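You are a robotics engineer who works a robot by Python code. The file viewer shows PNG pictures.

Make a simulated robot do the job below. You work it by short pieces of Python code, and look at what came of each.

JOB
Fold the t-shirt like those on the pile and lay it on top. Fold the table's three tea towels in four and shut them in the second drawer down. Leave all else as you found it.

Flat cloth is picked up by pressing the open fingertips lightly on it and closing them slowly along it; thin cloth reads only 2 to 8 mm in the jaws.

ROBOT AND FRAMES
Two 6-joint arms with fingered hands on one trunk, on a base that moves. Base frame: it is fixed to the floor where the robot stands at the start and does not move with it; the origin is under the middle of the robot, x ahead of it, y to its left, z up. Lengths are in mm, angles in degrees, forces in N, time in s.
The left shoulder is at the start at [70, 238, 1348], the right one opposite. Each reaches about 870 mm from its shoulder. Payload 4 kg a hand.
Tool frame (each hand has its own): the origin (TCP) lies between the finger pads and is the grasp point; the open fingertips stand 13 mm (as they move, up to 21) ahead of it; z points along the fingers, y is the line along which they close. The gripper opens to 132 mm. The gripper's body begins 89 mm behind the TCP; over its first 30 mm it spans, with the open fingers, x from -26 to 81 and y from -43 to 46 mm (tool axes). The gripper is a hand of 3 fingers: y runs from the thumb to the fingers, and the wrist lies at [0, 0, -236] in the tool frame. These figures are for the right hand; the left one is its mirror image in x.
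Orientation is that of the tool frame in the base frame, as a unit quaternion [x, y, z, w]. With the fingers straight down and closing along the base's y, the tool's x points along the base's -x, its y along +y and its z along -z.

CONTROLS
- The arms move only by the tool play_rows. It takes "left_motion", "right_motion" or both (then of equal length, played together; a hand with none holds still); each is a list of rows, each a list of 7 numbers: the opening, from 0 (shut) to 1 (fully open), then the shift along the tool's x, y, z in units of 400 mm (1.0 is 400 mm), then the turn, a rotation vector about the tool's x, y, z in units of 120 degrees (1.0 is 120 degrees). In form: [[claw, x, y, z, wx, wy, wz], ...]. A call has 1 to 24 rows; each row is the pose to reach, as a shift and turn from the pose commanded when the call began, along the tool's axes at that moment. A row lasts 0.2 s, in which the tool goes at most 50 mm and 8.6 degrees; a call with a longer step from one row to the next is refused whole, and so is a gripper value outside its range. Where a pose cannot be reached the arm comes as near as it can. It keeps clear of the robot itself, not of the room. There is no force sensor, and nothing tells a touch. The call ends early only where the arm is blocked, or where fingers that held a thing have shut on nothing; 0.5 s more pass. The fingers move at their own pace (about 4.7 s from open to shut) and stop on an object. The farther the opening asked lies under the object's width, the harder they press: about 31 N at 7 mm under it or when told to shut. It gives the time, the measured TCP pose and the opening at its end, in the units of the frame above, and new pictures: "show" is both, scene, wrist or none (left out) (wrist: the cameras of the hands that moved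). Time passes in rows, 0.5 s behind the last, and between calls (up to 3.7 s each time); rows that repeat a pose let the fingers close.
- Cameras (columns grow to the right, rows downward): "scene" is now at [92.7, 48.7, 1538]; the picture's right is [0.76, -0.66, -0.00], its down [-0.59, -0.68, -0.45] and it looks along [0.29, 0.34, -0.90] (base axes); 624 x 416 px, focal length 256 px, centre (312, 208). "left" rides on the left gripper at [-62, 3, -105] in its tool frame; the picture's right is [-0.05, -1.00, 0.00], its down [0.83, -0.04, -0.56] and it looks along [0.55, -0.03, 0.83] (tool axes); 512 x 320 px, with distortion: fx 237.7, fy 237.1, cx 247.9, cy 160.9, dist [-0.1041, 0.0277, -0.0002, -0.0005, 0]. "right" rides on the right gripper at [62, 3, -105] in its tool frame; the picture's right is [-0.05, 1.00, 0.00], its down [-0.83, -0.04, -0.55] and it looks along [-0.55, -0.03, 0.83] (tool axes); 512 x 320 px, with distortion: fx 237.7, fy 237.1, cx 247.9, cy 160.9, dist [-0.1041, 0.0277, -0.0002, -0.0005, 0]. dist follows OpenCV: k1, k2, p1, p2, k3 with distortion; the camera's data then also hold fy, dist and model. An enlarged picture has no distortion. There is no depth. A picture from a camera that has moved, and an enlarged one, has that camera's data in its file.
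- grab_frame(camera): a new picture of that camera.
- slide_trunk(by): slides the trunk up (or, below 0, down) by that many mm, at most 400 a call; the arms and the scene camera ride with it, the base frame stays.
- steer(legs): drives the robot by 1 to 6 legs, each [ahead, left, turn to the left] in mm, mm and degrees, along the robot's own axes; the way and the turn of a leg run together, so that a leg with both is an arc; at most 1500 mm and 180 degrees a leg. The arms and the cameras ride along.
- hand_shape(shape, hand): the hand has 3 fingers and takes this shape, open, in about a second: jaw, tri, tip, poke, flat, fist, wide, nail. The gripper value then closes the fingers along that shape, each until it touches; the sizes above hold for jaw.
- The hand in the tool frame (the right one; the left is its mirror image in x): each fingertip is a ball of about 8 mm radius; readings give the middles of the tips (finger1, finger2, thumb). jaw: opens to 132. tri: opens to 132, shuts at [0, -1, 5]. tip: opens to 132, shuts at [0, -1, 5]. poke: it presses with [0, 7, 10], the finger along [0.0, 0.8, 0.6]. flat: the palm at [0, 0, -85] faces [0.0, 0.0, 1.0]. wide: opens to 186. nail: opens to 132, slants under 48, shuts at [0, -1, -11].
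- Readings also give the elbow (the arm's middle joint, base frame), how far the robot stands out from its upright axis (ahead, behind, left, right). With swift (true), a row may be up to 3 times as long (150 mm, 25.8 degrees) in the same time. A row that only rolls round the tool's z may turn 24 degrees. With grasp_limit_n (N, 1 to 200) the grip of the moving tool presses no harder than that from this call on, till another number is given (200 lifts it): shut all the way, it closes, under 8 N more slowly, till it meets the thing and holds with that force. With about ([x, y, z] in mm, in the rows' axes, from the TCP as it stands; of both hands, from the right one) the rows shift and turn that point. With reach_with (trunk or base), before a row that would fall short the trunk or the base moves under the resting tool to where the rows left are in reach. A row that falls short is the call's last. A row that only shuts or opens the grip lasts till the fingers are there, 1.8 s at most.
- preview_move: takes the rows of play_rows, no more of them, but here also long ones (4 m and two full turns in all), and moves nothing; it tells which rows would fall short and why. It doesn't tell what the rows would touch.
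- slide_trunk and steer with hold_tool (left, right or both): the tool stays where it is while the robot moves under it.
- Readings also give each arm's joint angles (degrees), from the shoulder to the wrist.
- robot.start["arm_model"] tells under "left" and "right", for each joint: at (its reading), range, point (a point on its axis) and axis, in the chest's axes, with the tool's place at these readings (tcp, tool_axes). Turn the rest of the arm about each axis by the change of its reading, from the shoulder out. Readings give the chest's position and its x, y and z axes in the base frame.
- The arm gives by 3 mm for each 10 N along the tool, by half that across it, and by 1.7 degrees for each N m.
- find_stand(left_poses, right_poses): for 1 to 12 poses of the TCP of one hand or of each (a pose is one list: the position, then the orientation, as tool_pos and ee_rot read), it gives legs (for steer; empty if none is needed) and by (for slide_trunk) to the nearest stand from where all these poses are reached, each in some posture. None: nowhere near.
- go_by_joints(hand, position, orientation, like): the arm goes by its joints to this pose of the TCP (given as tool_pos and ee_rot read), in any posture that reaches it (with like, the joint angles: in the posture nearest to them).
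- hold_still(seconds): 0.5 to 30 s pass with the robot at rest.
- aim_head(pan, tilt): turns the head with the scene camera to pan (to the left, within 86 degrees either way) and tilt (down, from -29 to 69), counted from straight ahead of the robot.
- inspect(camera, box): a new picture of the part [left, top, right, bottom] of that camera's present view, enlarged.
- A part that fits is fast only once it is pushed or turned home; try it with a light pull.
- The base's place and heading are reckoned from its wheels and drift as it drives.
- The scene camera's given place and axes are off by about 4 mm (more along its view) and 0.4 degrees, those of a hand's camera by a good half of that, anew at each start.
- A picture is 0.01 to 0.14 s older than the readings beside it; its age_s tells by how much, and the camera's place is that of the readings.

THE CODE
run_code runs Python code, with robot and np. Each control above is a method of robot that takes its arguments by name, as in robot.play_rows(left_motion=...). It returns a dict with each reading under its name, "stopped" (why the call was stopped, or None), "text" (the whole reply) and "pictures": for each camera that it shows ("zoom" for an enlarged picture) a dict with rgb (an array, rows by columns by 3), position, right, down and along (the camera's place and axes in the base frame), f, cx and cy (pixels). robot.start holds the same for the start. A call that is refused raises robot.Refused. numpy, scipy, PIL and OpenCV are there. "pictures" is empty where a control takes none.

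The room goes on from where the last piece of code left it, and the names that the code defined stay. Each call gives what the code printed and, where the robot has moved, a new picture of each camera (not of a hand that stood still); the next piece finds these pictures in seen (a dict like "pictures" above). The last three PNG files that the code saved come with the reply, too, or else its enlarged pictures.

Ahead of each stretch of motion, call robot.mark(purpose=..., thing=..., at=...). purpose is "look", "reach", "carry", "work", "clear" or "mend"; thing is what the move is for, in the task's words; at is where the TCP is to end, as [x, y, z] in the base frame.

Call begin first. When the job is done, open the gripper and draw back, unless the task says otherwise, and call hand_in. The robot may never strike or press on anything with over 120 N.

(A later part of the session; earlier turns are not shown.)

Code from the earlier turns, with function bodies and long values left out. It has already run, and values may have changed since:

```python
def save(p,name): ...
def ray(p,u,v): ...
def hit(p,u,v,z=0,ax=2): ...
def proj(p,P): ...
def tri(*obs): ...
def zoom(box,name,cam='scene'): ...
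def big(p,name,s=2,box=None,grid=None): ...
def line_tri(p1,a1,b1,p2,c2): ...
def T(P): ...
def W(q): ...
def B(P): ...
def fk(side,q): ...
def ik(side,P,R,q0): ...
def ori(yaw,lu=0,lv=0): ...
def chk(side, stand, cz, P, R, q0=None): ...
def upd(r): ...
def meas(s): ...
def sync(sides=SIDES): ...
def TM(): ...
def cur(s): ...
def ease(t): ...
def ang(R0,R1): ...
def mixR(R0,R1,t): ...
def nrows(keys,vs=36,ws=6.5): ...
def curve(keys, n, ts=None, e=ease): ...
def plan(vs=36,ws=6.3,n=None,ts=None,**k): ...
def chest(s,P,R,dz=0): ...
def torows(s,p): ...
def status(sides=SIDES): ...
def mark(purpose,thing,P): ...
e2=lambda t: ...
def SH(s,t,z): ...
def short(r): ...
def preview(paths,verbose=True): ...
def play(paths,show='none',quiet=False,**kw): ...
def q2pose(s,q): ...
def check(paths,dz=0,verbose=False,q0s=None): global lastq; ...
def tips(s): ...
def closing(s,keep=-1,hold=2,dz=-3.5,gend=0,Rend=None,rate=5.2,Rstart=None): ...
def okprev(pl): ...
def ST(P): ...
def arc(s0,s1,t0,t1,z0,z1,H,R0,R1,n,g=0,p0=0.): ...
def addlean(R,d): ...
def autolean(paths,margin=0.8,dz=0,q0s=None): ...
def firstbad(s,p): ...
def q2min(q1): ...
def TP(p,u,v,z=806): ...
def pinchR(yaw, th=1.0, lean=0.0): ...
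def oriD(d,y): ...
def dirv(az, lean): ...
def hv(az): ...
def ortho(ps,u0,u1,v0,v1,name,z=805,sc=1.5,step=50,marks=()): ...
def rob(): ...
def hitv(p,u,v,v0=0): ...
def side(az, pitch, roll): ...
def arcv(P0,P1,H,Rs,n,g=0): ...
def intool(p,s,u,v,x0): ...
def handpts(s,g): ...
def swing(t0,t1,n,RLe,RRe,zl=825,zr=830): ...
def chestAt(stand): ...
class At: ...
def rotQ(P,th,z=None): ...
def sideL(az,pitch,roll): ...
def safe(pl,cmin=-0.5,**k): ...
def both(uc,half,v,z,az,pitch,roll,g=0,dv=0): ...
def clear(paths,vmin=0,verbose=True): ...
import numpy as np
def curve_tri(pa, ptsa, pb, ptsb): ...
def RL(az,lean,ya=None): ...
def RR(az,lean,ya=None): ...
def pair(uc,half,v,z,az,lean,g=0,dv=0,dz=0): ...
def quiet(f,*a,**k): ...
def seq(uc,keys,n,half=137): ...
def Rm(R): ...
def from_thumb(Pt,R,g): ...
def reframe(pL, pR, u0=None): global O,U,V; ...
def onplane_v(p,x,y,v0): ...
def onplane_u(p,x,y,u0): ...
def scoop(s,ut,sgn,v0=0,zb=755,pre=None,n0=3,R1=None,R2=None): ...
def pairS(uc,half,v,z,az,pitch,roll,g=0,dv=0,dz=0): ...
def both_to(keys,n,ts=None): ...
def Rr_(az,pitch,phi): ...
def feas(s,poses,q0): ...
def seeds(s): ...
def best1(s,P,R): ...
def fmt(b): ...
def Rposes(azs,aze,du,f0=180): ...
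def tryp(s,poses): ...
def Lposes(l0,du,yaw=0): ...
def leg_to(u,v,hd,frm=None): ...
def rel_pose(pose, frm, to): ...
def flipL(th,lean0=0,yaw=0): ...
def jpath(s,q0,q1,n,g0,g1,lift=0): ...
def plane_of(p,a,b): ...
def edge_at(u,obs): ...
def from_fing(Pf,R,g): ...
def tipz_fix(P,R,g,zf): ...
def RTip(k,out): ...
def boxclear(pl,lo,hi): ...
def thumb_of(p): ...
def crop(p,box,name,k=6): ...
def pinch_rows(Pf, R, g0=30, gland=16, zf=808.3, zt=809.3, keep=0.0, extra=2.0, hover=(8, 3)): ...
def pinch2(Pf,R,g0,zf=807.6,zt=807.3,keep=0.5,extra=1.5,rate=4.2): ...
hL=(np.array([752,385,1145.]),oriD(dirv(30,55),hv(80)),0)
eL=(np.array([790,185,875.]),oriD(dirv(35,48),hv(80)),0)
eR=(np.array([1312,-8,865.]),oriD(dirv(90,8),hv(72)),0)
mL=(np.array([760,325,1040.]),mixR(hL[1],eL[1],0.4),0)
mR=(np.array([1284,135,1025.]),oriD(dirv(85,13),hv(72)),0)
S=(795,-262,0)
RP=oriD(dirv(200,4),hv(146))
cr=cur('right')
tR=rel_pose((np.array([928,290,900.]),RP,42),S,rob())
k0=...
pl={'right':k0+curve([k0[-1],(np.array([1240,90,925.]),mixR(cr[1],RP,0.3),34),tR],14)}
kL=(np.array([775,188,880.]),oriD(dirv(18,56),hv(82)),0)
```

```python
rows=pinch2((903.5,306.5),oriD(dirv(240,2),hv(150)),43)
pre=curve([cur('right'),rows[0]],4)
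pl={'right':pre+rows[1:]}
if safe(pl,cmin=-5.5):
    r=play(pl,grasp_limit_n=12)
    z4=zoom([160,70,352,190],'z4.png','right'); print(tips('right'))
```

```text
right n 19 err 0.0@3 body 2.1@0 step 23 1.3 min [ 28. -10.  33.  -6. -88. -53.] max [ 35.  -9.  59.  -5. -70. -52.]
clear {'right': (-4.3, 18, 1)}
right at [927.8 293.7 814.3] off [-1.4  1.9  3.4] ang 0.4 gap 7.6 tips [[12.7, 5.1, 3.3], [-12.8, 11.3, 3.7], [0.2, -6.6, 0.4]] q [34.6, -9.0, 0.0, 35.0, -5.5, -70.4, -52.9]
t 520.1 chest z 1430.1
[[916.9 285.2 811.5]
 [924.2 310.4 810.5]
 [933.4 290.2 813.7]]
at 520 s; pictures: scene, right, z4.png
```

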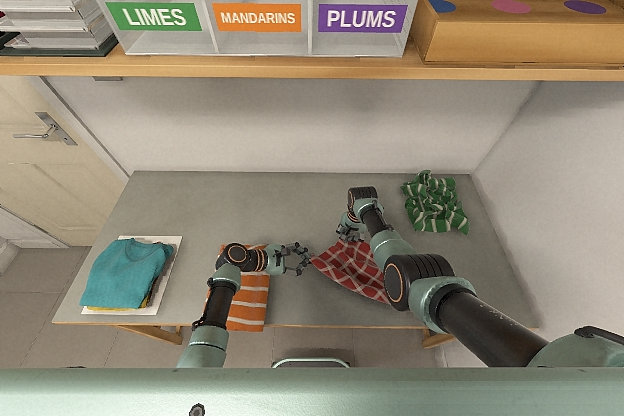

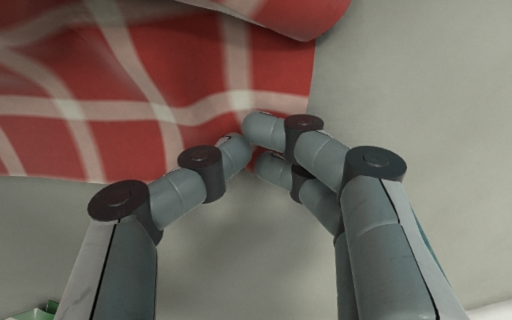

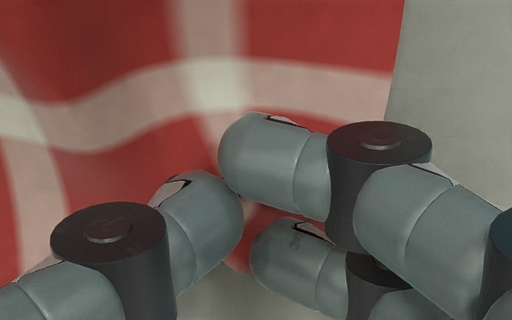

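```python
z5=zoom([60,0,400,212],'z5.png','right'); ortho(z5,850,1010,220,370,'o.png',z=805,sc=5,step=10)
```

```text
at 520 s; pictures: z5.png, o.png
```

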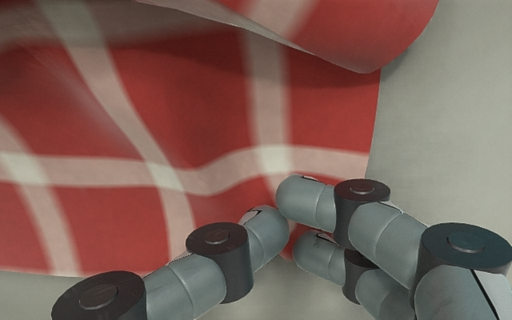

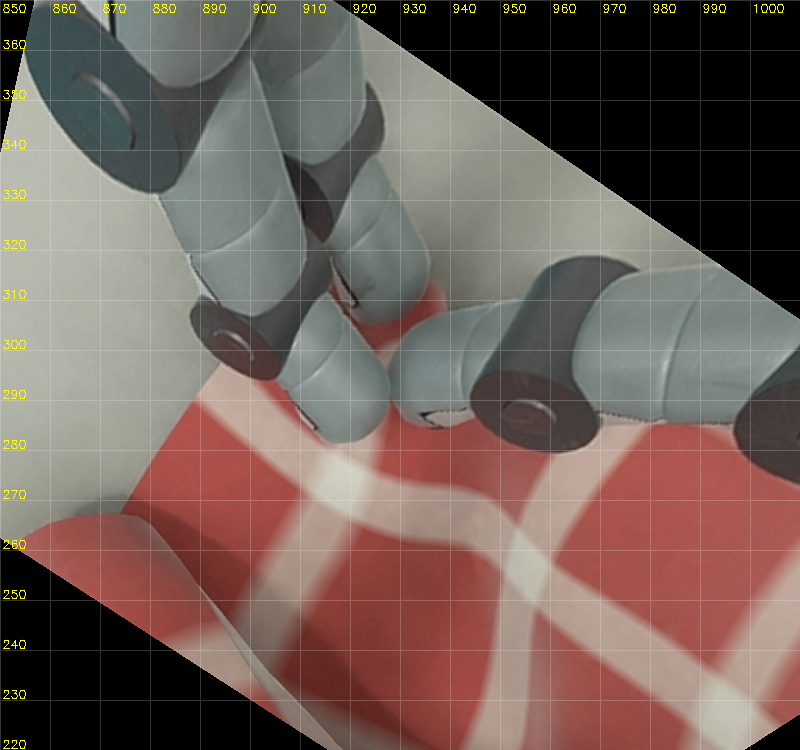

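```python
c=cur('right')
pl={'right':[(c[0]+np.array([0,0,z]),c[1],0) for z in (5,12,20,27)]}
r=play(pl,grasp_limit_n=12)
z4=zoom([130,50,386,210],'z4.png','right'); z5=zoom([130,0,330,125],'z5.png','left')
```

```text
STOPPED stopped in row 4 (right hand): the held thing left the tool; the commanded pose is now the measured one [] chunk end 4
right at [928.6 292.2 837.4] off [-0.6  0.4 -0.5] ang 0.2 gap 0.0 tips [[12.5, 3.8, 5.1], [-11.9, 4.4, 4.5], [0.2, -4.1, 3.0]] q [30.9, -9.6, 0.0, 45.8, -6.1, -77.8, -53.6]
t 521.5 chest z 1430.0
at 522 s; pictures: scene, right, z4.png, z5.png
```

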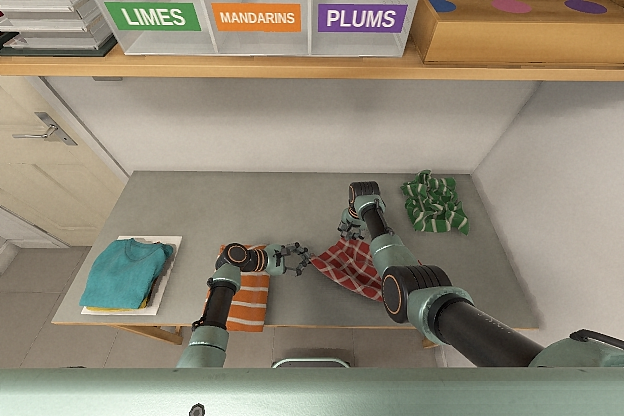

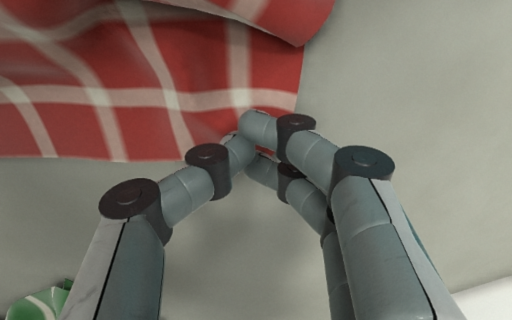

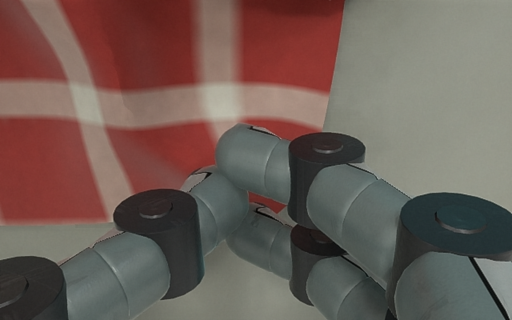

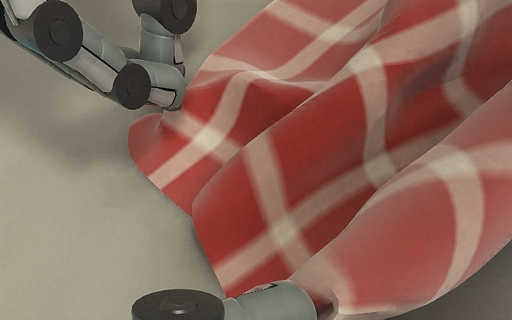

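```python
c=cur('right')
pl={'right':[(c[0]+np.array([2,-2,4.]),c[1],28),(c[0]+np.array([4,-3,6.]),c[1],56),(c[0]+np.array([4,-3,6.]),c[1],56)]}
r=play(pl)
z4=zoom([130,50,386,210],'z4.png','right'); z5=zoom([150,20,270,95],'z5.png','left'); ortho(z4,850,1010,220,370,'o.png',z=805,sc=5,step=10)
```

```text
right at [931.8 289.1 844.4] off [-0.8 -0.1  1. ] ang 0.0 gap 56.0 tips [[12.2, 36.2, 5.4], [-12.1, 36.3, 5.6], [0.6, -37.1, 4.9]] q [29.2, -9.5, 0.0, 49.8, -6.2, -80.1, -54.1]
t 523.2 chest z 1430.0
at 523 s; pictures: scene, right, z4.png, z5.png, o.png
```

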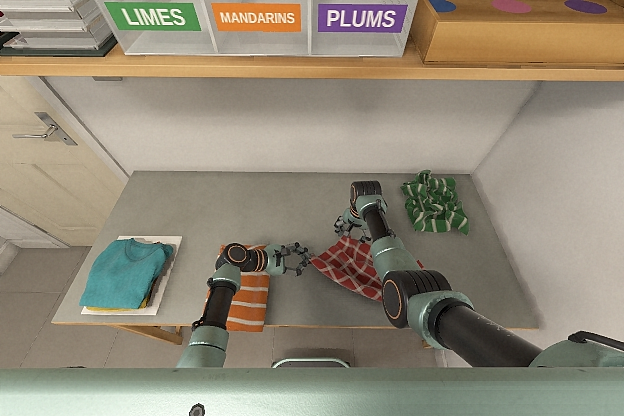

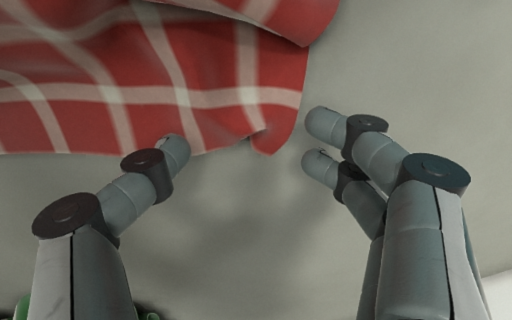

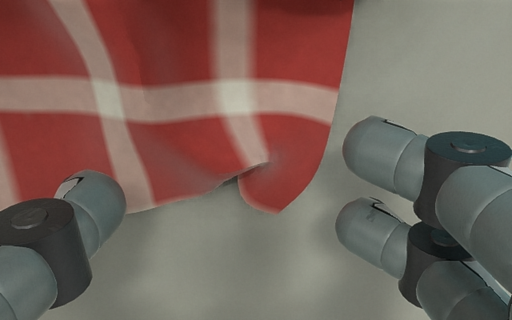

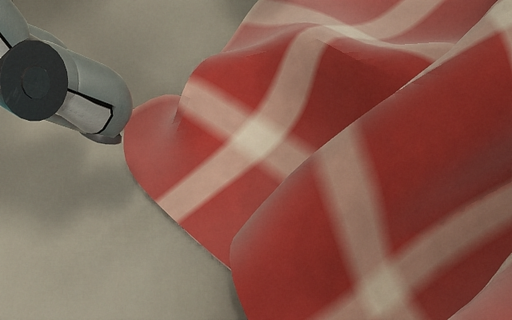

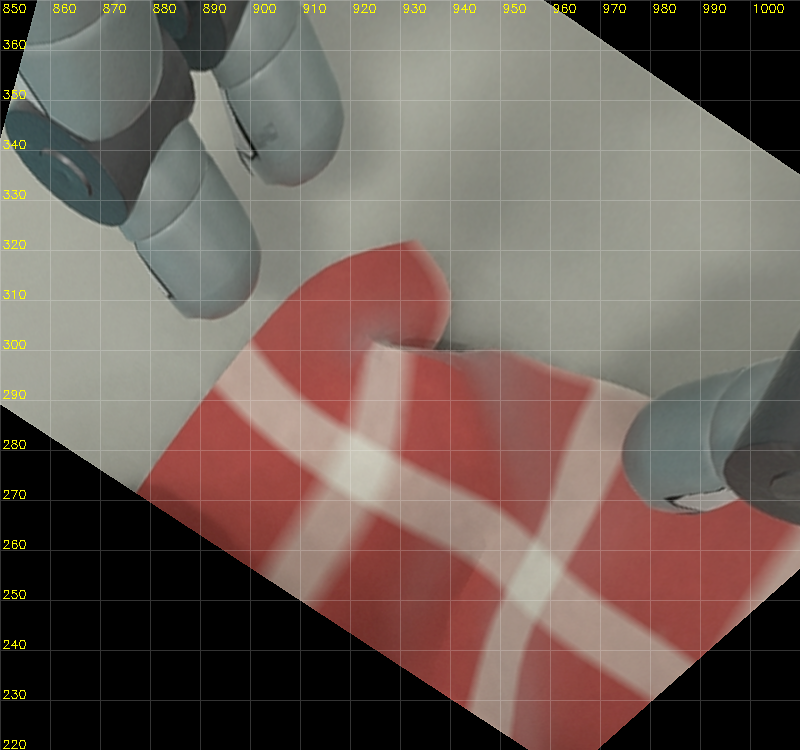

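```python
RP=oriD(dirv(235,2),hv(144))
rows=pinch2((912,305.5),RP,59,keep=0.45,rate=4.0)
land=pinch2((922,298.3),RP,47)[:3]
st=[pinch2((922-10*k,298.3+7.2*k),RP,47+12*k)[2] for k in (0.33,0.67,1,1)]
pre=curve([cur('right'),land[0]],3)
pl={'right':pre+land[1:]+st}; pb={'right':rows[3:]}
if safe(pl,cmin=-5.5) and check(pb):
    mark('mend','red tea towel, second hem corner',rows[-1][0])
    r=play(pl,quiet=True)
    z3=zoom([130,50,386,210],'z3.png','right')
    r=play(pb,grasp_limit_n=12)
    z4=zoom([130,50,386,210],'z4.png','right'); z5=zoom([130,0,290,100],'z5.png','left'); print(tips('right'))
```

```text
right n 9 err 0.0@0 body 3.4@0 step 11 2.4 min [ 28.  -9.  41.  -6. -79. -53.] max [ 31.  -8.  48.  -5. -73. -48.]
clear {'right': (-2.8, 8, 1)}
right n 17 err 0.0@1 body 4.9@0 step 0 0.0 min [ 31.  -8.  41.  -5. -73. -48.] max [ 31.  -8.  41.  -5. -73. -48.]
right at [943.3 282.4 813.3] off [-1.6  0.6  2.3] ang 0.3 gap 10.8 tips [[12.4, 9.2, 3.1], [-11.1, 10.7, 3.5], [-0.2, -6.8, 1.0]] q [30.0, -7.8, 0.0, 42.8, -4.7, -73.8, -48.6]
t 531.4 chest z 1430.0
[[928.5 277.7 810.8]
 [941.1 297.6 809.6]
 [948.9 278.5 812.1]]
at 531 s; pictures: scene, right, z3.png, z4.png, z5.png
```

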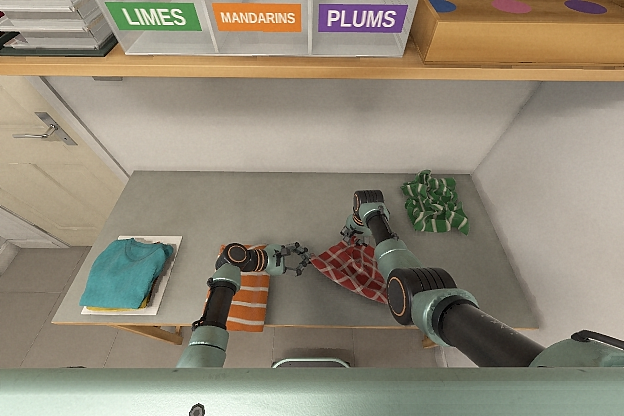

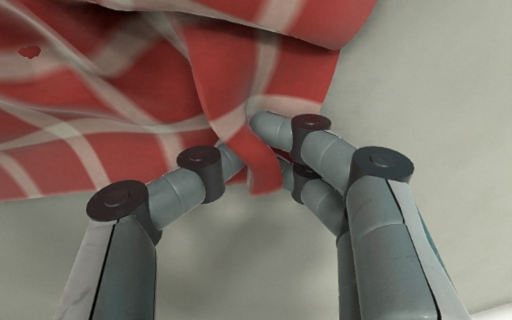

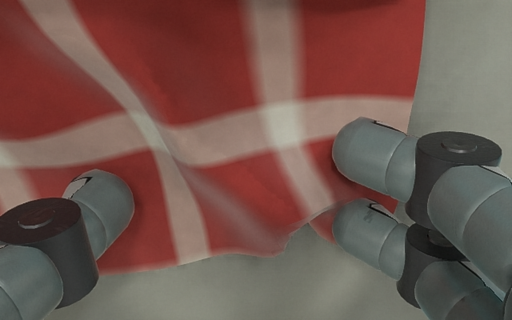

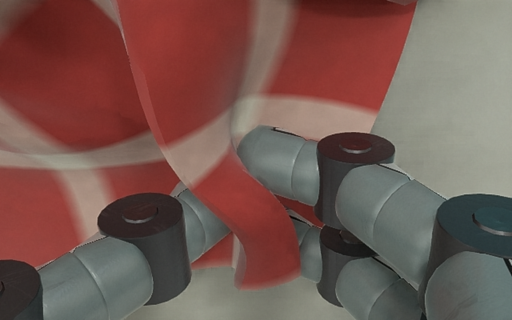

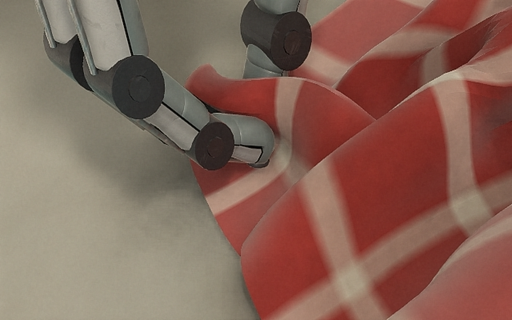

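```python
cl=cur('left'); cr=cur('right')
a,b=pair(796,160,10,905,48,36,dz=-8)
mR=(np.array([985,215,900.]),mixR(cr[1],b[1],0.45),0); mL=(np.array([715,150,915.]),mixR(cl[1],a[1],0.4),0)
pl={'left':curve([cl,(cl[0]+np.array([-10,0,10]),cl[1],0),mL,a],14),'right':curve([cr,(cr[0]+np.array([4,-4,30]),mixR(cr[1],b[1],0.08),0),mR,b],14)}
print([int(np.linalg.norm(x[0]-y[0])) for x,y in zip(pl['left'],pl['right'])])
if safe(pl,cmin=-5):
    mark('work','red tea towel: hang it out before the table',np.array([1027,-350,900.]))
    r=play(pl,grasp_limit_n=12)
    if not r['bad']:
        r=upd(robot.steer(legs=[[float(x) for x in leg_to(868,-640,0)]])); sync(); print(r['stopped'],rob()); status()
        zs=zoom([200,210,425,360],'zs.png','scene')
```

```text
[208, 216, 231, 251, 272, 288, 298, 307, 315, 320, 323, 323, 322, 320]
left n 14 err 0.0@5 body 5.2@0 step 21 3.7 min [-46.  -4.  82.  31. -71. -15.] max [ -3.   5. 126.  53. -54. -10.]
right n 14 err 0.0@4 body 3.9@1 step 30 5.6 min [-45.  -7.  50.  -3. -90. -48.] max [ 27.   9. 123.  32. -52. -15.]
clear {'left': (67.6, 0, 0), 'right': (12.3, 0, 1)}
left at [635.8  10.3 913.1] off [-0.2  0.3  0.1] ang 0.3 gap 4.0 tips [[-11.3, 6.9, 3.6], [12.9, 7.4, 4.0], [-0.1, -5.5, 0.7]] q [-45.3, 5.1, 0.0, 126.2, 30.9, -54.7, -15.0]
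right at [955.2   9.2 896.8] off [-0.8 -0.8 -0.2] ang 0.4 gap 6.8 tips [[11.6, 8.5, 4.4], [-12.2, 8.6, 4.2], [0.1, -6.7, 2.5]] q [-44.8, 5.8, 0.0, 122.9, 32.3, -51.9, -16.6]
t 535.3 chest z 1430.0
None (np.float64(863.4180341139268), np.float64(-638.2706871633933), np.float64(-0.3522749970813379))
left at [ 708.7 -364.3  913.4] off [0. 0. 0.] ang 0.0 gap 3.6 tips [[-11.3, 6.9, 3.6], [12.9, 7.4, 4.0], [-0.1, -5.5, 0.7]] q [-45.3, 5.1, 0.0, 126.2, 30.9, -54.7, -15.0]
right at [1028.6 -367.1  897.3] off [0. 0. 0.] ang 0.0 gap 6.8 tips [[11.6, 8.5, 4.4], [-11.9, 7.6, 4.4], [0.1, -6.7, 2.5]] q [-44.9, 6.0, 0.0, 123.0, 32.4, -51.8, -16.5]
t 538.2 chest z 1430.0
at 539 s; pictures: scene, right, left, zs.png
```

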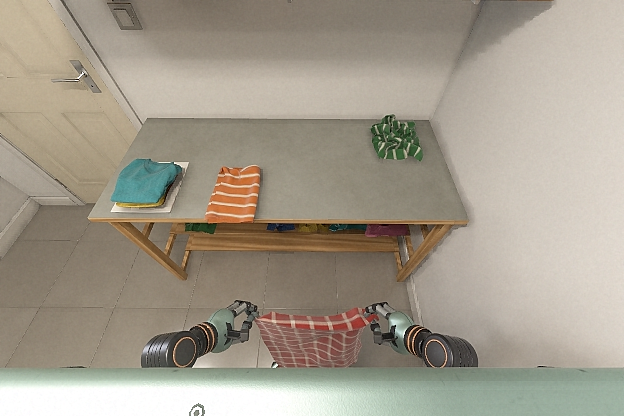

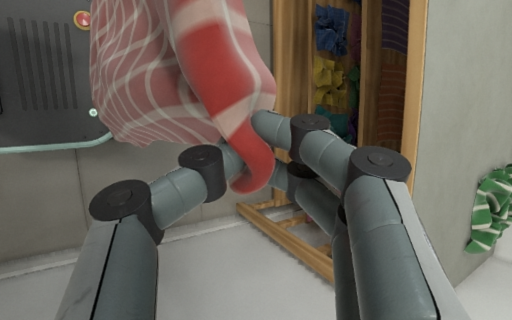

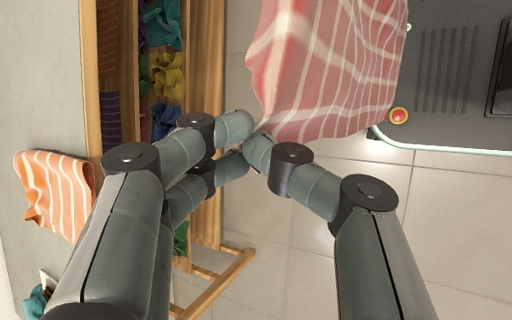

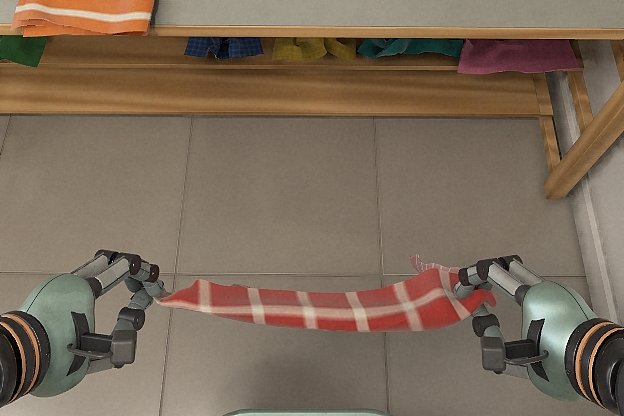

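```python
zc=zoom([75,200,135,240],'zc.png','scene'); zd=zoom([420,200,480,240],'zd.png','scene')
```

```text
at 544 s; pictures: zc.png, zd.png
```

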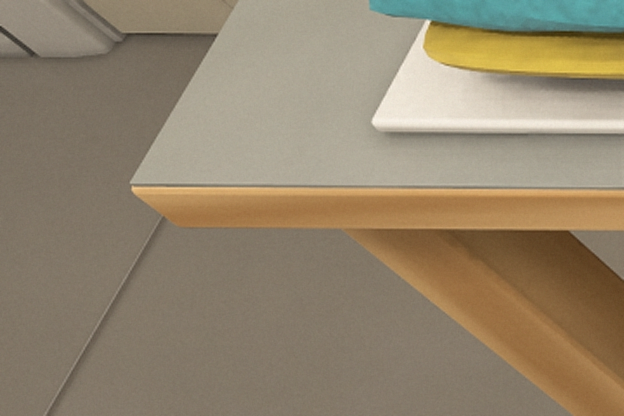

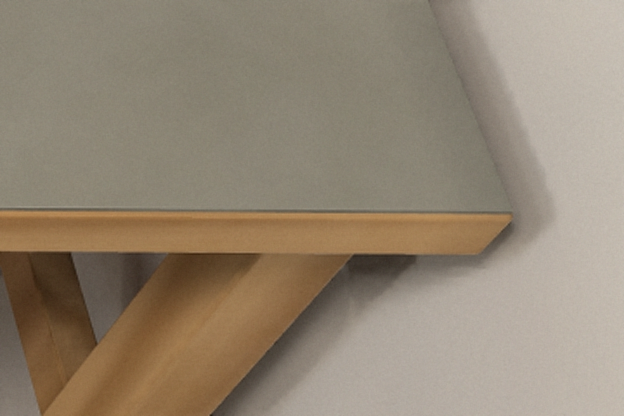

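```python
pL=TP(zc,131,183,802); pR=TP(zd,512,211,802); print(pL,pR)
reframe((pL[0],pL[1]-3),(pR[0],pR[1]-3),2); print(rob(),cur('left')[0],cur('right')[0])
vb=rob()[1]
k0=pair(866,163,vb+430,955,52,42,dz=-11)
pl=both_to([k0],8)
k1=pair(866,163,385,945,60,52,dv=-12)
with At((866,-258,0,1400)):
    a0=pair(866,163,172,925,52,42,dz=-11)
    k2=pair(866,163,470,945,62,56,dv=-12); k3=pair(866,163,262,1030,56,50,dv=-10); k4=pair(866,163,30,825,55,55,dv=-10)
    p2={'left':curve([a0[0],k1[0],k2[0],k3[0],k4[0]],30),'right':curve([a0[1],k1[1],k2[1],k3[1],k4[1]],30)}
    ok2=check(p2); clear(p2)
```

```text
[  3.6  21.1 802. ] [1467.2    5.7  802. ]
(np.float64(868.2777947836469), np.float64(-647.2973034111591), np.float64(0.2506825587181538)) [ 710.7 -374.9  913.4] [1030.6 -374.4  897.3]
left n 30 err 0.0@3 body 11.8@9 step 47 1.8 min [-42.   2.  54.  31. -69. -50.] max [ 30.  12. 128.  77. -28.   6.]
right n 30 err 0.0@13 body 11.6@9 step 46 1.8 min [-45.   2.  64.  32. -69. -55.] max [ 24.  12. 130.  81. -28.   7.]
clear {'left': (7.3, 29, 2), 'right': (7.3, 29, 2)}
at 544 s; pictures: none, as the robot has not moved
```

```python
with At((866,-255,0,1430)):
    ok2=check(p2)
if ok2 and safe(pl):
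    mark('work','red tea towel: draw it flat over the table edge',k1[1][0])
    r=play(pl,grasp_limit_n=12)
    if not r['bad']:
        zs0=zoom([215,190,410,340],'zs0.png','scene')
        r=upd(robot.steer(legs=[[float(x) for x in leg_to(866,-255,0)]])); sync(); print(r['stopped'],rob()); status()
        pl=both_to([k1],10)
        if safe(pl):
            r=play(pl,grasp_limit_n=12)
            zq2=zoom([200,170,425,350],'zq2.png','scene')
            ortho(zq2,620,1130,-100,450,'o.png',z=804,sc=1.5)
```

```text
left n 30 err 0.0@14 body 11.7@9 step 47 1.8 min [-40.   2.  46.  32. -65. -60.] max [ 31.  10. 123.  85. -28.   2.]
right n 30 err 0.0@13 body 11.5@9 step 46 1.8 min [-43.   2.  58.  33. -65. -65.] max [ 25.  11. 125.  89. -28.   3.]
left n 8 err 0.0@4 body 14.7@0 step 26 1.0 min [-43.   6. 119.  31. -65. -14.] max [-20.   8. 126.  32. -56.  -4.]
right n 8 err 0.0@4 body 14.5@7 step 25 1.1 min [-43.   5. 116.  31. -62. -15.] max [-20.   6. 123.  32. -53.  -7.]
clear {'left': (252.7, 7, 0), 'right': (239.7, 7, 1)}
left at [ 703.  -216.6  964.7] off [-0.   0.7 -1.3] ang 0.3 gap 3.6 tips [[-11.3, 6.9, 3.6], [12.9, 7.4, 4.0], [-0.1, -5.5, 0.7]] q [-19.9, 7.4, 0.0, 119.1, 32.0, -65.0, -4.4]
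right at [1028.3 -215.6  943.6] off [-0.7  1.7 -0.4] ang 0.2 gap 6.8 tips [[11.6, 8.5, 4.4], [-11.9, 7.6, 4.4], [0.1, -6.7, 2.5]] q [-20.4, 5.4, 0.0, 115.9, 31.0, -61.8, -6.6]
t 549.4 chest z 1430.0
None (np.float64(866.0756003642205), np.float64(-252.64064207153467), np.float64(-0.3493174412818405))
left at [704.9 174.1 966.4] off [0. 0. 0.] ang 0.0 gap 3.6 tips [[-11.3, 6.9, 3.6], [12.9, 7.4, 4.0], [-0.1, -5.5, 0.7]] q [-19.9, 7.5, 0.0, 119.3, 32.0, -65.0, -4.3]
right at [1031.2  170.5  944.9] off [0. 0. 0.] ang 0.0 gap 6.8 tips [[11.6, 8.5, 4.4], [-11.7, 8.5, 3.7], [0.4, -7.7, 2.6]] q [-20.6, 5.6, 0.0, 116.1, 31.1, -61.7, -6.5]
t 552.9 chest z 1430.0
left n 10 err 0.0@2 body 12.4@9 step 28 1.6 min [-18.   3.  75.  32. -64. -13.] max [ 14.   7. 117.  37. -46.  -4.]
right n 10 err 0.0@2 body 11.4@9 step 25 1.5 min [-19.   2.  80.  31. -61. -12.] max [ 10.   5. 114.  35. -47.  -7.]
clear {'left': (126.9, 9, 2), 'right': (126.9, 9, 2)}
left at [703.  399.6 943.7] off [-0.   2.6 -1.3] ang 0.3 gap 3.6 tips [[-11.3, 6.9, 3.6], [12.9, 7.4, 4.0], [-0.1, -5.5, 0.7]] q [13.5, 2.9, 0.0, 75.5, 36.0, -46.4, -12.1]
right at [1028.8  375.2  943.5] off [-0.2  2.2 -1.5] ang 0.4 gap 6.4 tips [[11.6, 8.5, 4.4], [-11.7, 8.5, 3.7], [0.4, -7.7, 2.6]] q [9.4, 2.0, 0.0, 80.9, 34.6, -47.6, -11.6]
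t 556.4 chest z 1430.0
at 557 s; pictures: scene, right, left, zs0.png, zq2.png, o.png
```

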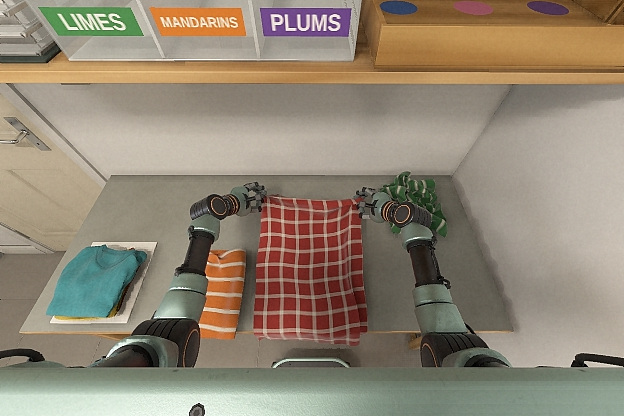

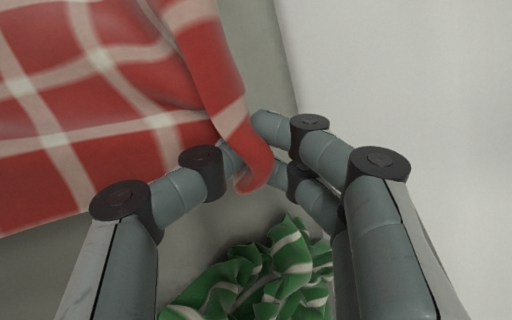

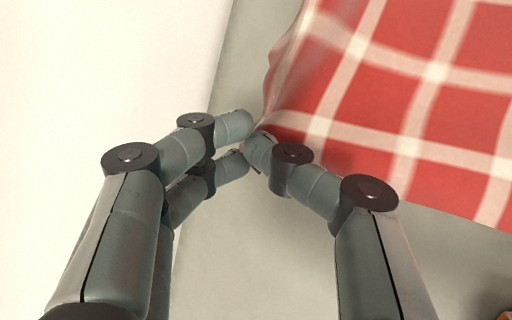

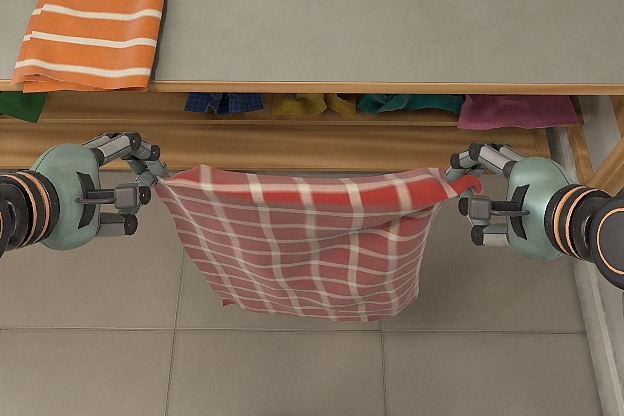

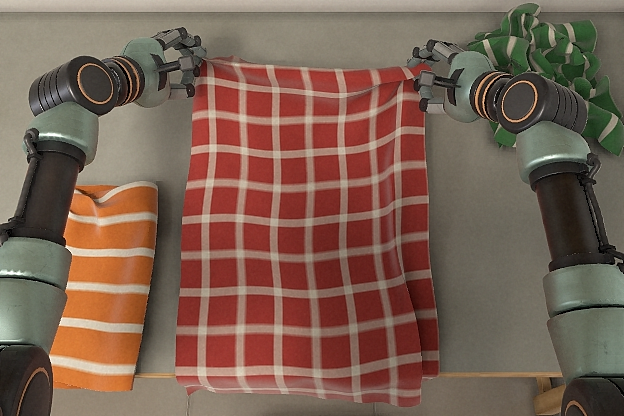

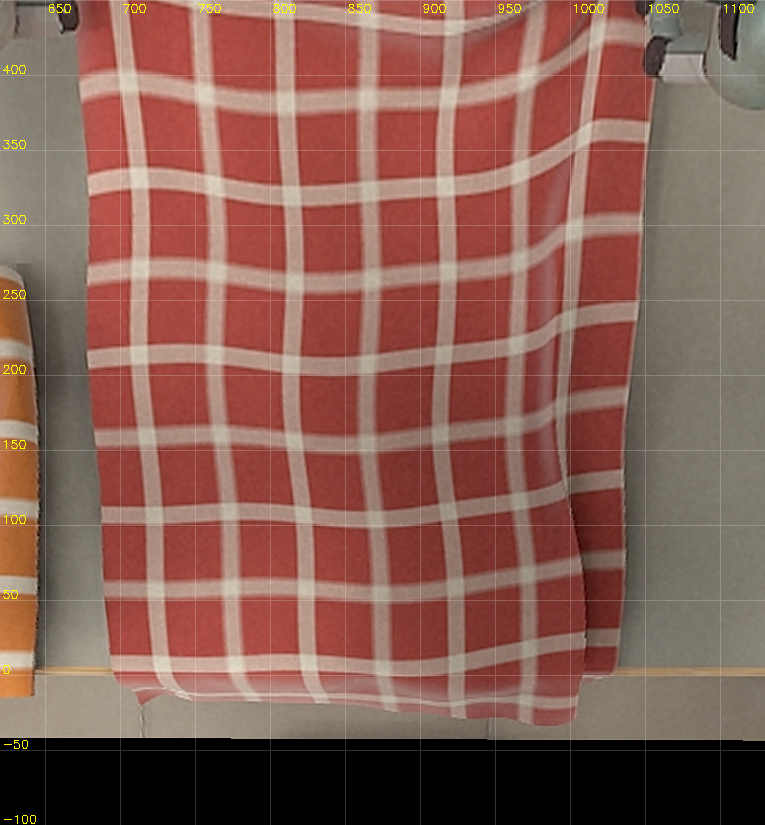

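```python
a=(np.array([698,280,1176.]),RL(50,55),0); b=(np.array([1031,258,1146.]),RR(50,55),0)
ma=(np.array([700,365,1060.]),RL(55,54),0); mb=(np.array([1030,338,1045.]),RR(55,54),0)
pl=both_to([(ma,mb),(a,b)],10)
if safe(pl):
    r=play(pl,grasp_limit_n=12)
    zq2=zoom([200,150,425,350],'zq2.png','scene'); zq3=zoom([245,295,385,360],'zq3.png','scene')
```

```text
left n 10 err 0.0@6 body 13.0@0 step 32 1.4 min [  5.   4.  80.  36. -76. -10.] max [ 13.  22. 127.  48. -49.  24.]
right n 10 err 0.0@7 body 11.9@0 step 28 1.4 min [ -1.   3.  85.  35. -74. -10.] max [  8.  19. 128.  45. -50.  20.]
clear {'left': (102.1, 8, 'shelf/wall', 13), 'right': (138.3, 8, 'shelf/wall', 13)}
left at [ 698.4  282.7 1174.3] off [ 0.4  2.7 -1.7] ang 0.3 gap 3.6 tips [[-11.3, 6.9, 3.6], [12.9, 7.4, 4.0], [-0.1, -5.5, 0.7]] q [5.5, 21.1, 0.0, 126.0, 47.3, -77.0, 23.7]
right at [1029.9  260.4 1144.4] off [-1.1  2.4 -1.6] ang 0.3 gap 6.4 tips [[11.6, 8.5, 4.4], [-11.7, 8.7, 3.7], [0.4, -7.7, 2.6]] q [-0.9, 18.2, 0.0, 127.6, 44.8, -73.9, 20.0]
t 559.6 chest z 1430.0
at 560 s; pictures: scene, right, left, zq2.png, zq3.png
```

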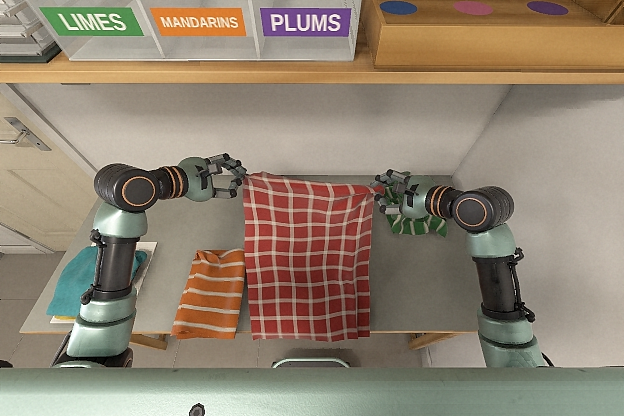

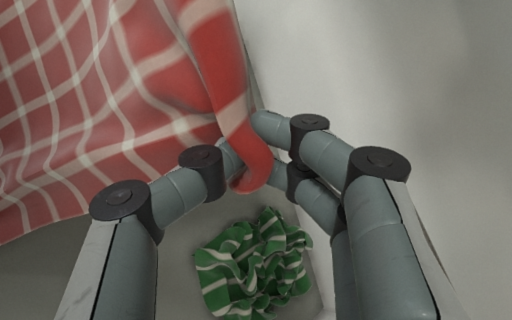

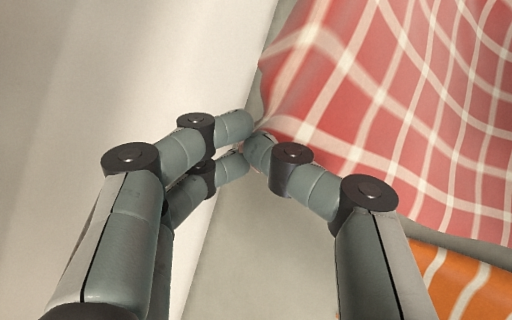

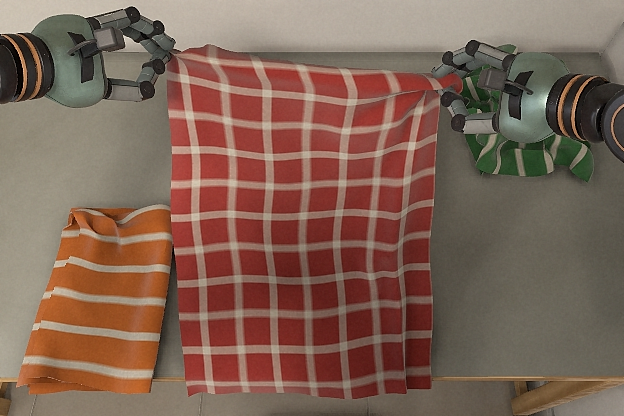

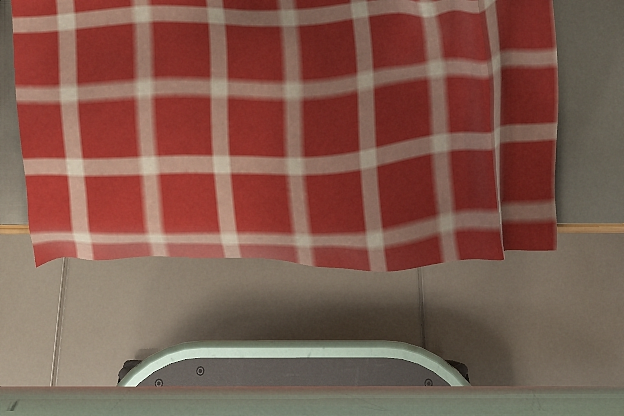

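```python
def pp(uL,uR,vL,vR,zL,zR,az,lean): return ((np.array([uL,vL,zL],float),RL(az,lean),0),(np.array([uR,vR,zR],float),RR(az,lean),0))
k1=pp(714,1045,303,258,1174,1140,51,55)
pa=both_to([k1],3)
ks=[pp(712,1043,290,272,1090,1068,54,53),pp(710,1041,255,250,1020,1000,56,52),pp(709,1041,175,188,945,930,56,52),pp(708,1041,92,112,862,858,56,54),pp(708,1041,38,62,829,830,56,56)]
pb={'left':curve([k1[0]]+[k[0] for k in ks],17),'right':curve([k1[1]]+[k[1] for k in ks],17)}
pl={s:pa[s]+pb[s] for s in pa}
print([int(np.linalg.norm(x[0]-y[0])) for x,y in zip(pl['left'],pl['right'])])
if safe(pl):
    mark('work','red tea towel: first fold',ks[-1][1][0])
    r=play(pl,grasp_limit_n=12)
    zq2=zoom([215,225,405,350],'zq2.png','scene')
    ortho(zq2,620,1130,-60,330,'o.png',z=808,sc=1.8)
```

```text
[335, 335, 335, 334, 333, 332, 332, 331, 331, 331, 332, 332, 332, 332, 333, 333, 333, 333, 333, 333]
left n 20 err 0.0@4 body 14.8@19 step 34 1.2 min [-40.   6.  95.  35. -80. -64.] max [  9.  19. 125.  88. -27.  23.]
right n 20 err 0.0@6 body 17.0@19 step 30 1.2 min [-37.   8.  94.  39. -73. -59.] max [ -2.  23. 128.  85. -28.  21.]
clear {'left': (11.2, 19, 2), 'right': (12.2, 19, 2)}
left at [708.1  39.9 828.3] off [ 0.1  1.9 -0.7] ang 0.3 gap 3.6 tips [[-11.3, 6.9, 3.6], [12.9, 7.4, 4.0], [-0.1, -5.5, 0.7]] q [-39.9, 5.4, 0.0, 94.9, 87.7, -27.0, -63.5]
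right at [1040.9   64.1  829. ] off [-0.1  2.1 -1. ] ang 0.3 gap 6.4 tips [[11.6, 8.5, 4.4], [-11.7, 8.7, 3.7], [0.4, -7.7, 2.6]] q [-36.1, 7.8, 0.0, 93.8, 84.2, -28.1, -57.2]
t 564.9 chest z 1430.0
at 565 s; pictures: scene, right, left, zq2.png, o.png
```

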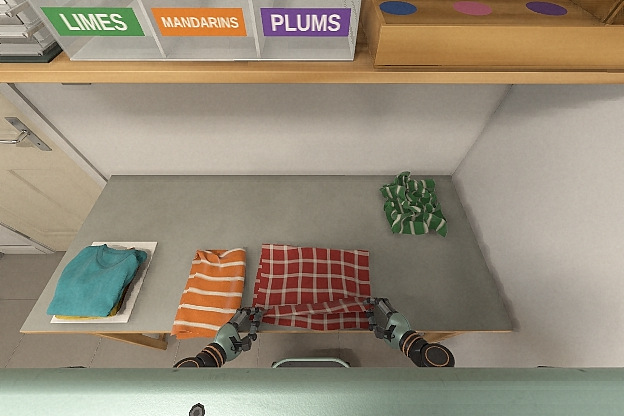

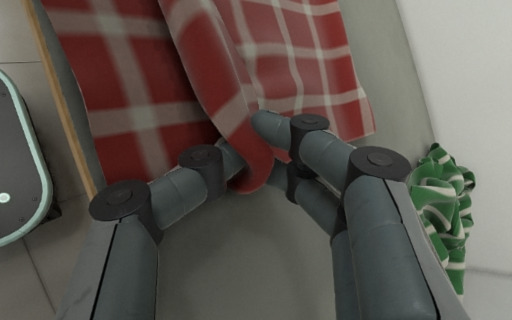

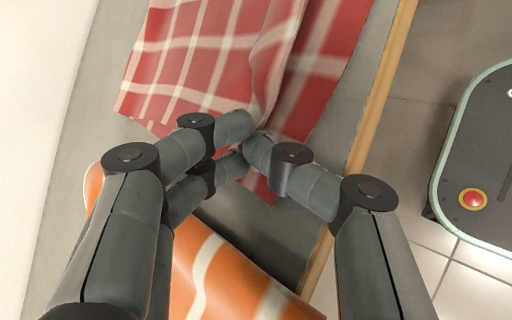

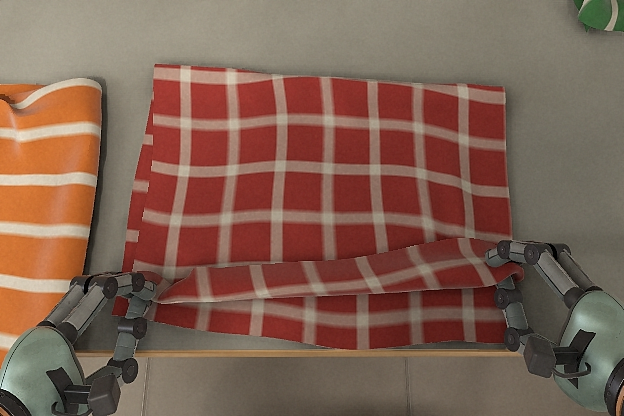

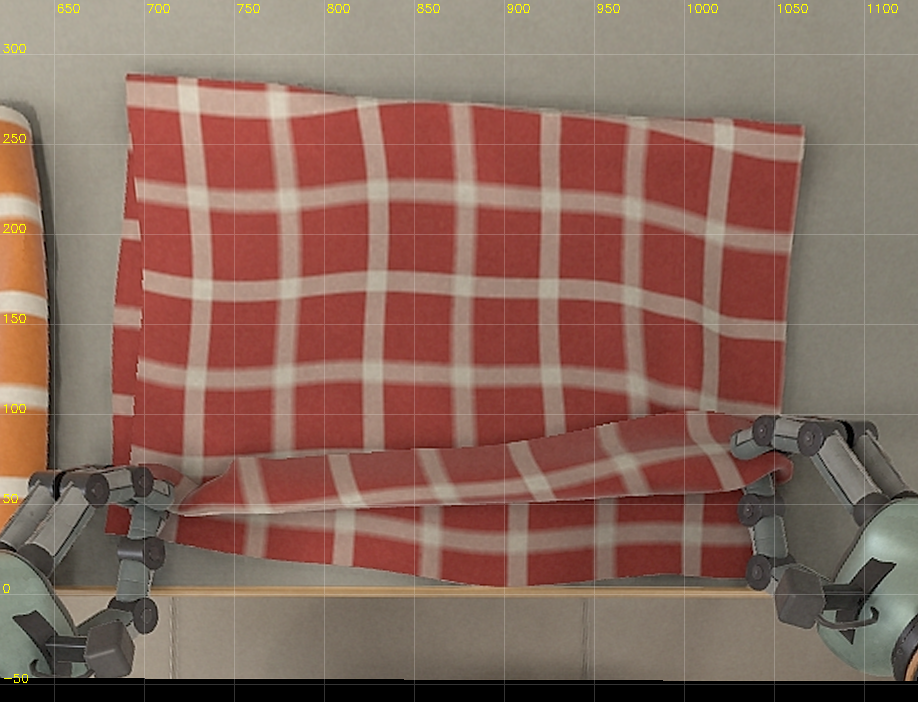

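```python
def th0(Pt,R): return (np.array(Pt,float)-R@np.array([0,-6.5,2.0]),R,0)
Rl,Rr2=RL(56,48),RR(56,48)
Lp=[(704,52,822),(702,63,819),(702,64,812),(702,64,808),(702,55,807.5),(702,43,807.5),(702,31,807.5),(702,19,807.5),(702,9,807.5),(702,5,808),(702,6,818),(704,14,832)]
Rp=[(1036,54,821),(1031,45,818),(1030,43,812),(1030,43,808),(1030,37,807.5),(1030,29,807.5),(1030,21,807.5),(1030,14,807.5),(1030,7,807.5),(1030,5,808),(1030,7,818),(1032,24,834)]
cl=cur('left'); cr=cur('right')
pl={'left':[th0(p,mixR(cl[1],Rl,min(1,(i+1)/2))) for i,p in enumerate(Lp)],'right':[th0(p,mixR(cr[1],Rr2,min(1,(i+1)/2))) for i,p in enumerate(Rp)]}
if safe(pl,cmin=-5):
    mark('mend','red tea towel: draw the lower half back to the edge',pl['right'][-1][0])
    r=play(pl,grasp_limit_n=12)
    zq2=zoom([215,225,405,350],'zq2.png','scene')
    ortho(zq2,620,1130,-60,330,'o.png',z=808,sc=1.8)
```

```text
left n 12 err 0.0@10 body 14.3@3 step 16 4.7 min [-44.   5.  95.  58. -30. -52.] max [-34.   6. 104.  72. -27. -38.]
right n 12 err 0.0@10 body 13.5@3 step 23 4.7 min [-43.   4.  96.  59. -30. -52.] max [-37.   7. 104.  72. -27. -41.]
clear {'left': (-5.1, 4, 2), 'right': (-5.1, 4, 2)}
at 565 s; pictures: none, as the robot has not moved
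```

```python
if safe(pl,cmin=-6):
    mark('mend','red tea towel: draw the lower half back to the edge',pl['right'][-1][0])
    r=play(pl,grasp_limit_n=12)
    zq2=zoom([215,225,405,350],'zq2.png','scene')
    ortho(zq2,620,1130,-60,330,'o.png',z=808,sc=1.8)
```

```text
left n 12 err 0.0@10 body 14.3@3 step 16 4.7 min [-44.   5.  95.  58. -30. -52.] max [-34.   6. 104.  72. -27. -38.]
right n 12 err 0.0@10 body 13.5@3 step 23 4.7 min [-43.   4.  96.  59. -30. -52.] max [-37.   7. 104.  72. -27. -41.]
clear {'left': (-5.1, 4, 2), 'right': (-5.1, 4, 2)}
left at [702.   19.9 836.5] off [-0.2  2.1 -0.9] ang 0.3 gap 3.2 tips [[-11.3, 6.9, 3.6], [12.9, 7.4, 4.0], [-0.1, -5.5, 0.7]] q [-44.0, 5.3, 0.0, 103.9, 60.5, -28.4, -42.1]
right at [1033.2   30.3  838.5] off [-0.6  2.5 -0.9] ang 0.3 gap 4.4 tips [[12.1, 10.6, 5.1], [-12.1, 8.5, 4.2], [-0.3, -4.8, 2.4]] q [-42.3, 5.4, 0.0, 103.8, 58.7, -29.7, -40.5]
t 568.5 chest z 1430.0
at 569 s; pictures: scene, right, left, zq2.png, o.png
```

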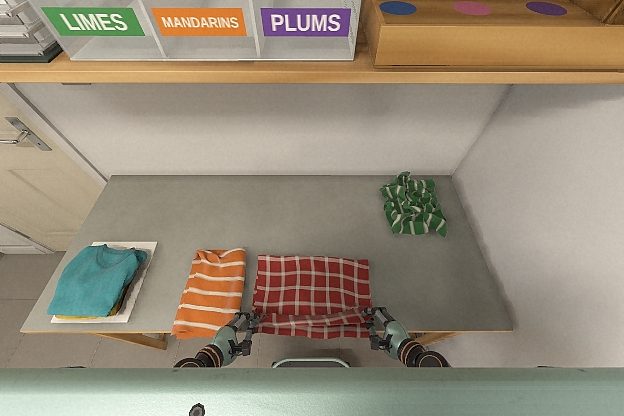

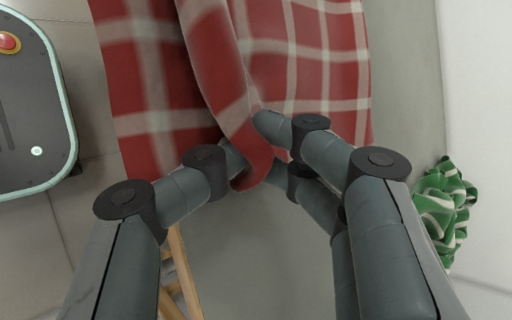

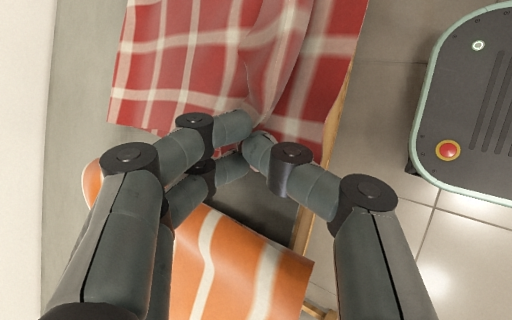

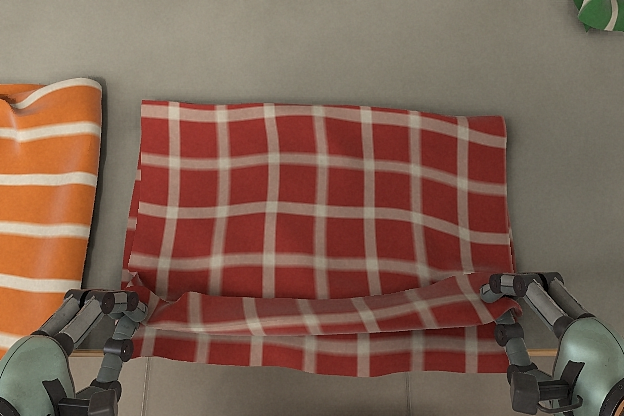

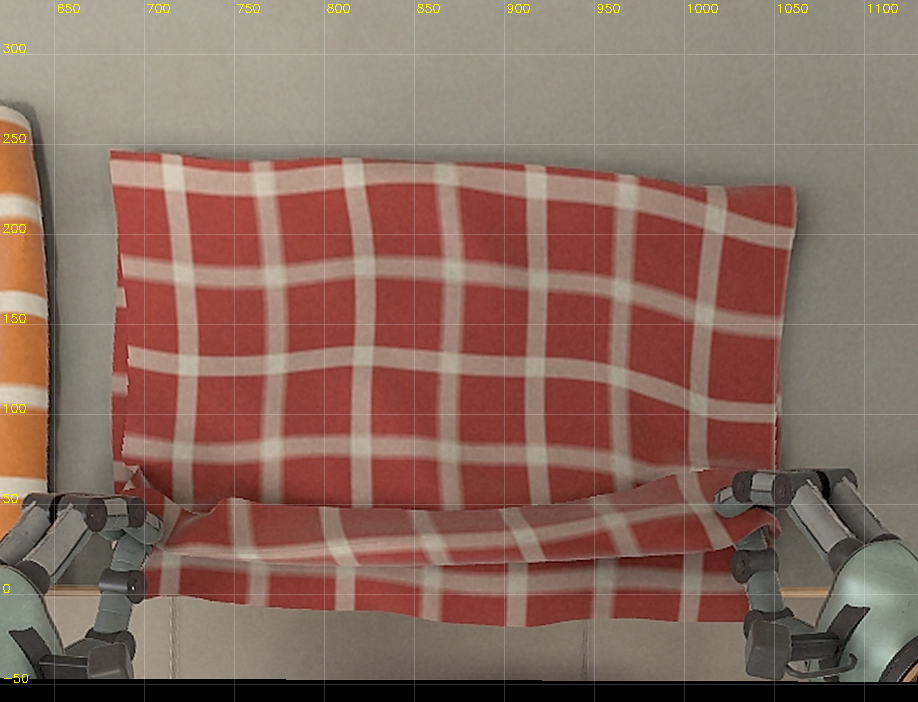

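```python
Lp=[(702,34,822),(702,42,813),(702,42,807.5),(702,34,807),(702,24,807),(702,14,807),(702,5,807),(702,5,816)]
Rp=[(1031,22,822),(1030,20,813),(1030,20,807.5),(1030,16,807),(1030,12,807),(1030,8,807),(1030,5,807),(1030,6,816)]
pa={'left':[th0(p,Rl) for p in Lp],'right':[th0(p,Rr2) for p in Rp]}
up=[pp(702,1034,70,80,885,878,56,50),pp(702,1034,170,175,975,950,56,52),pp(702,1034,272,272,1020,982,56,53)]
pb={'left':curve([pa['left'][-1]]+[k[0] for k in up],13),'right':curve([pa['right'][-1]]+[k[1] for k in up],13)}
dn=[pp(702,1034,200,210,965,940,56,53),pp(702,1034,105,132,875,868,56,54),pp(702,1034,40,76,829,830,56,56)]
pc={'left':curve([up[-1][0]]+[k[0] for k in dn],14),'right':curve([up[-1][1]]+[k[1] for k in dn],14)}
p1={s:pa[s]+pb[s] for s in pa}
if safe(p1,cmin=-6.5) and check(pc):
    r=play(p1,grasp_limit_n=12,quiet=True)
    zq1=zoom([215,200,405,350],'zq1.png','scene')
    if not r['bad']:
        mark('work','red tea towel: first fold',dn[-1][1][0])
        r=play(pc,grasp_limit_n=12)
    zq2=zoom([215,225,405,350],'zq2.png','scene')
    ortho(zq2,620,1130,-60,330,'o.png',z=808,sc=1.8)
```

```text
left n 21 err 0.0@17 body 14.3@2 step 32 0.7 min [-44.   5.  96.  37. -59. -52.] max [ -8.  10. 120.  69. -26.   1.]
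right n 21 err 0.0@8 body 13.6@2 step 30 0.7 min [-43.   4.  97.  39. -54. -52.] max [ -8.   8. 115.  68. -27.  -5.]
clear {'left': (-5.6, 3, 2), 'right': (-5.6, 3, 2)}
left n 14 err 0.0@1 body 15.8@13 step 27 0.7 min [-40.   7.  95.  38. -57. -63.] max [-10.   9. 114.  89. -27.   1.]
right n 14 err 0.0@2 body 15.6@13 step 22 0.7 min [-34.   6.  93.  39. -53. -55.] max [-10.   7. 108.  81. -29.  -5.]
left at [702.1  41.8 827.6] off [ 0.1  1.8 -1.4] ang 0.2 gap 1.2 tips [[-11.3, 6.9, 3.6], [12.5, 6.6, 4.6], [-0.1, -6.0, 3.7]] q [-39.5, 6.4, 0.0, 94.6, 88.4, -26.9, -63.2]
right at [1034.2   77.3  829.1] off [ 0.2  1.3 -0.9] ang 0.4 gap 3.2 tips [[12.1, 10.6, 5.1], [-12.1, 8.5, 4.2], [-0.3, -4.8, 2.4]] q [-34.2, 6.6, 0.0, 93.2, 81.1, -28.5, -55.4]
t 579.9 chest z 1430.0
at 580 s; pictures: scene, right, left, zq1.png, zq2.png, o.png
```

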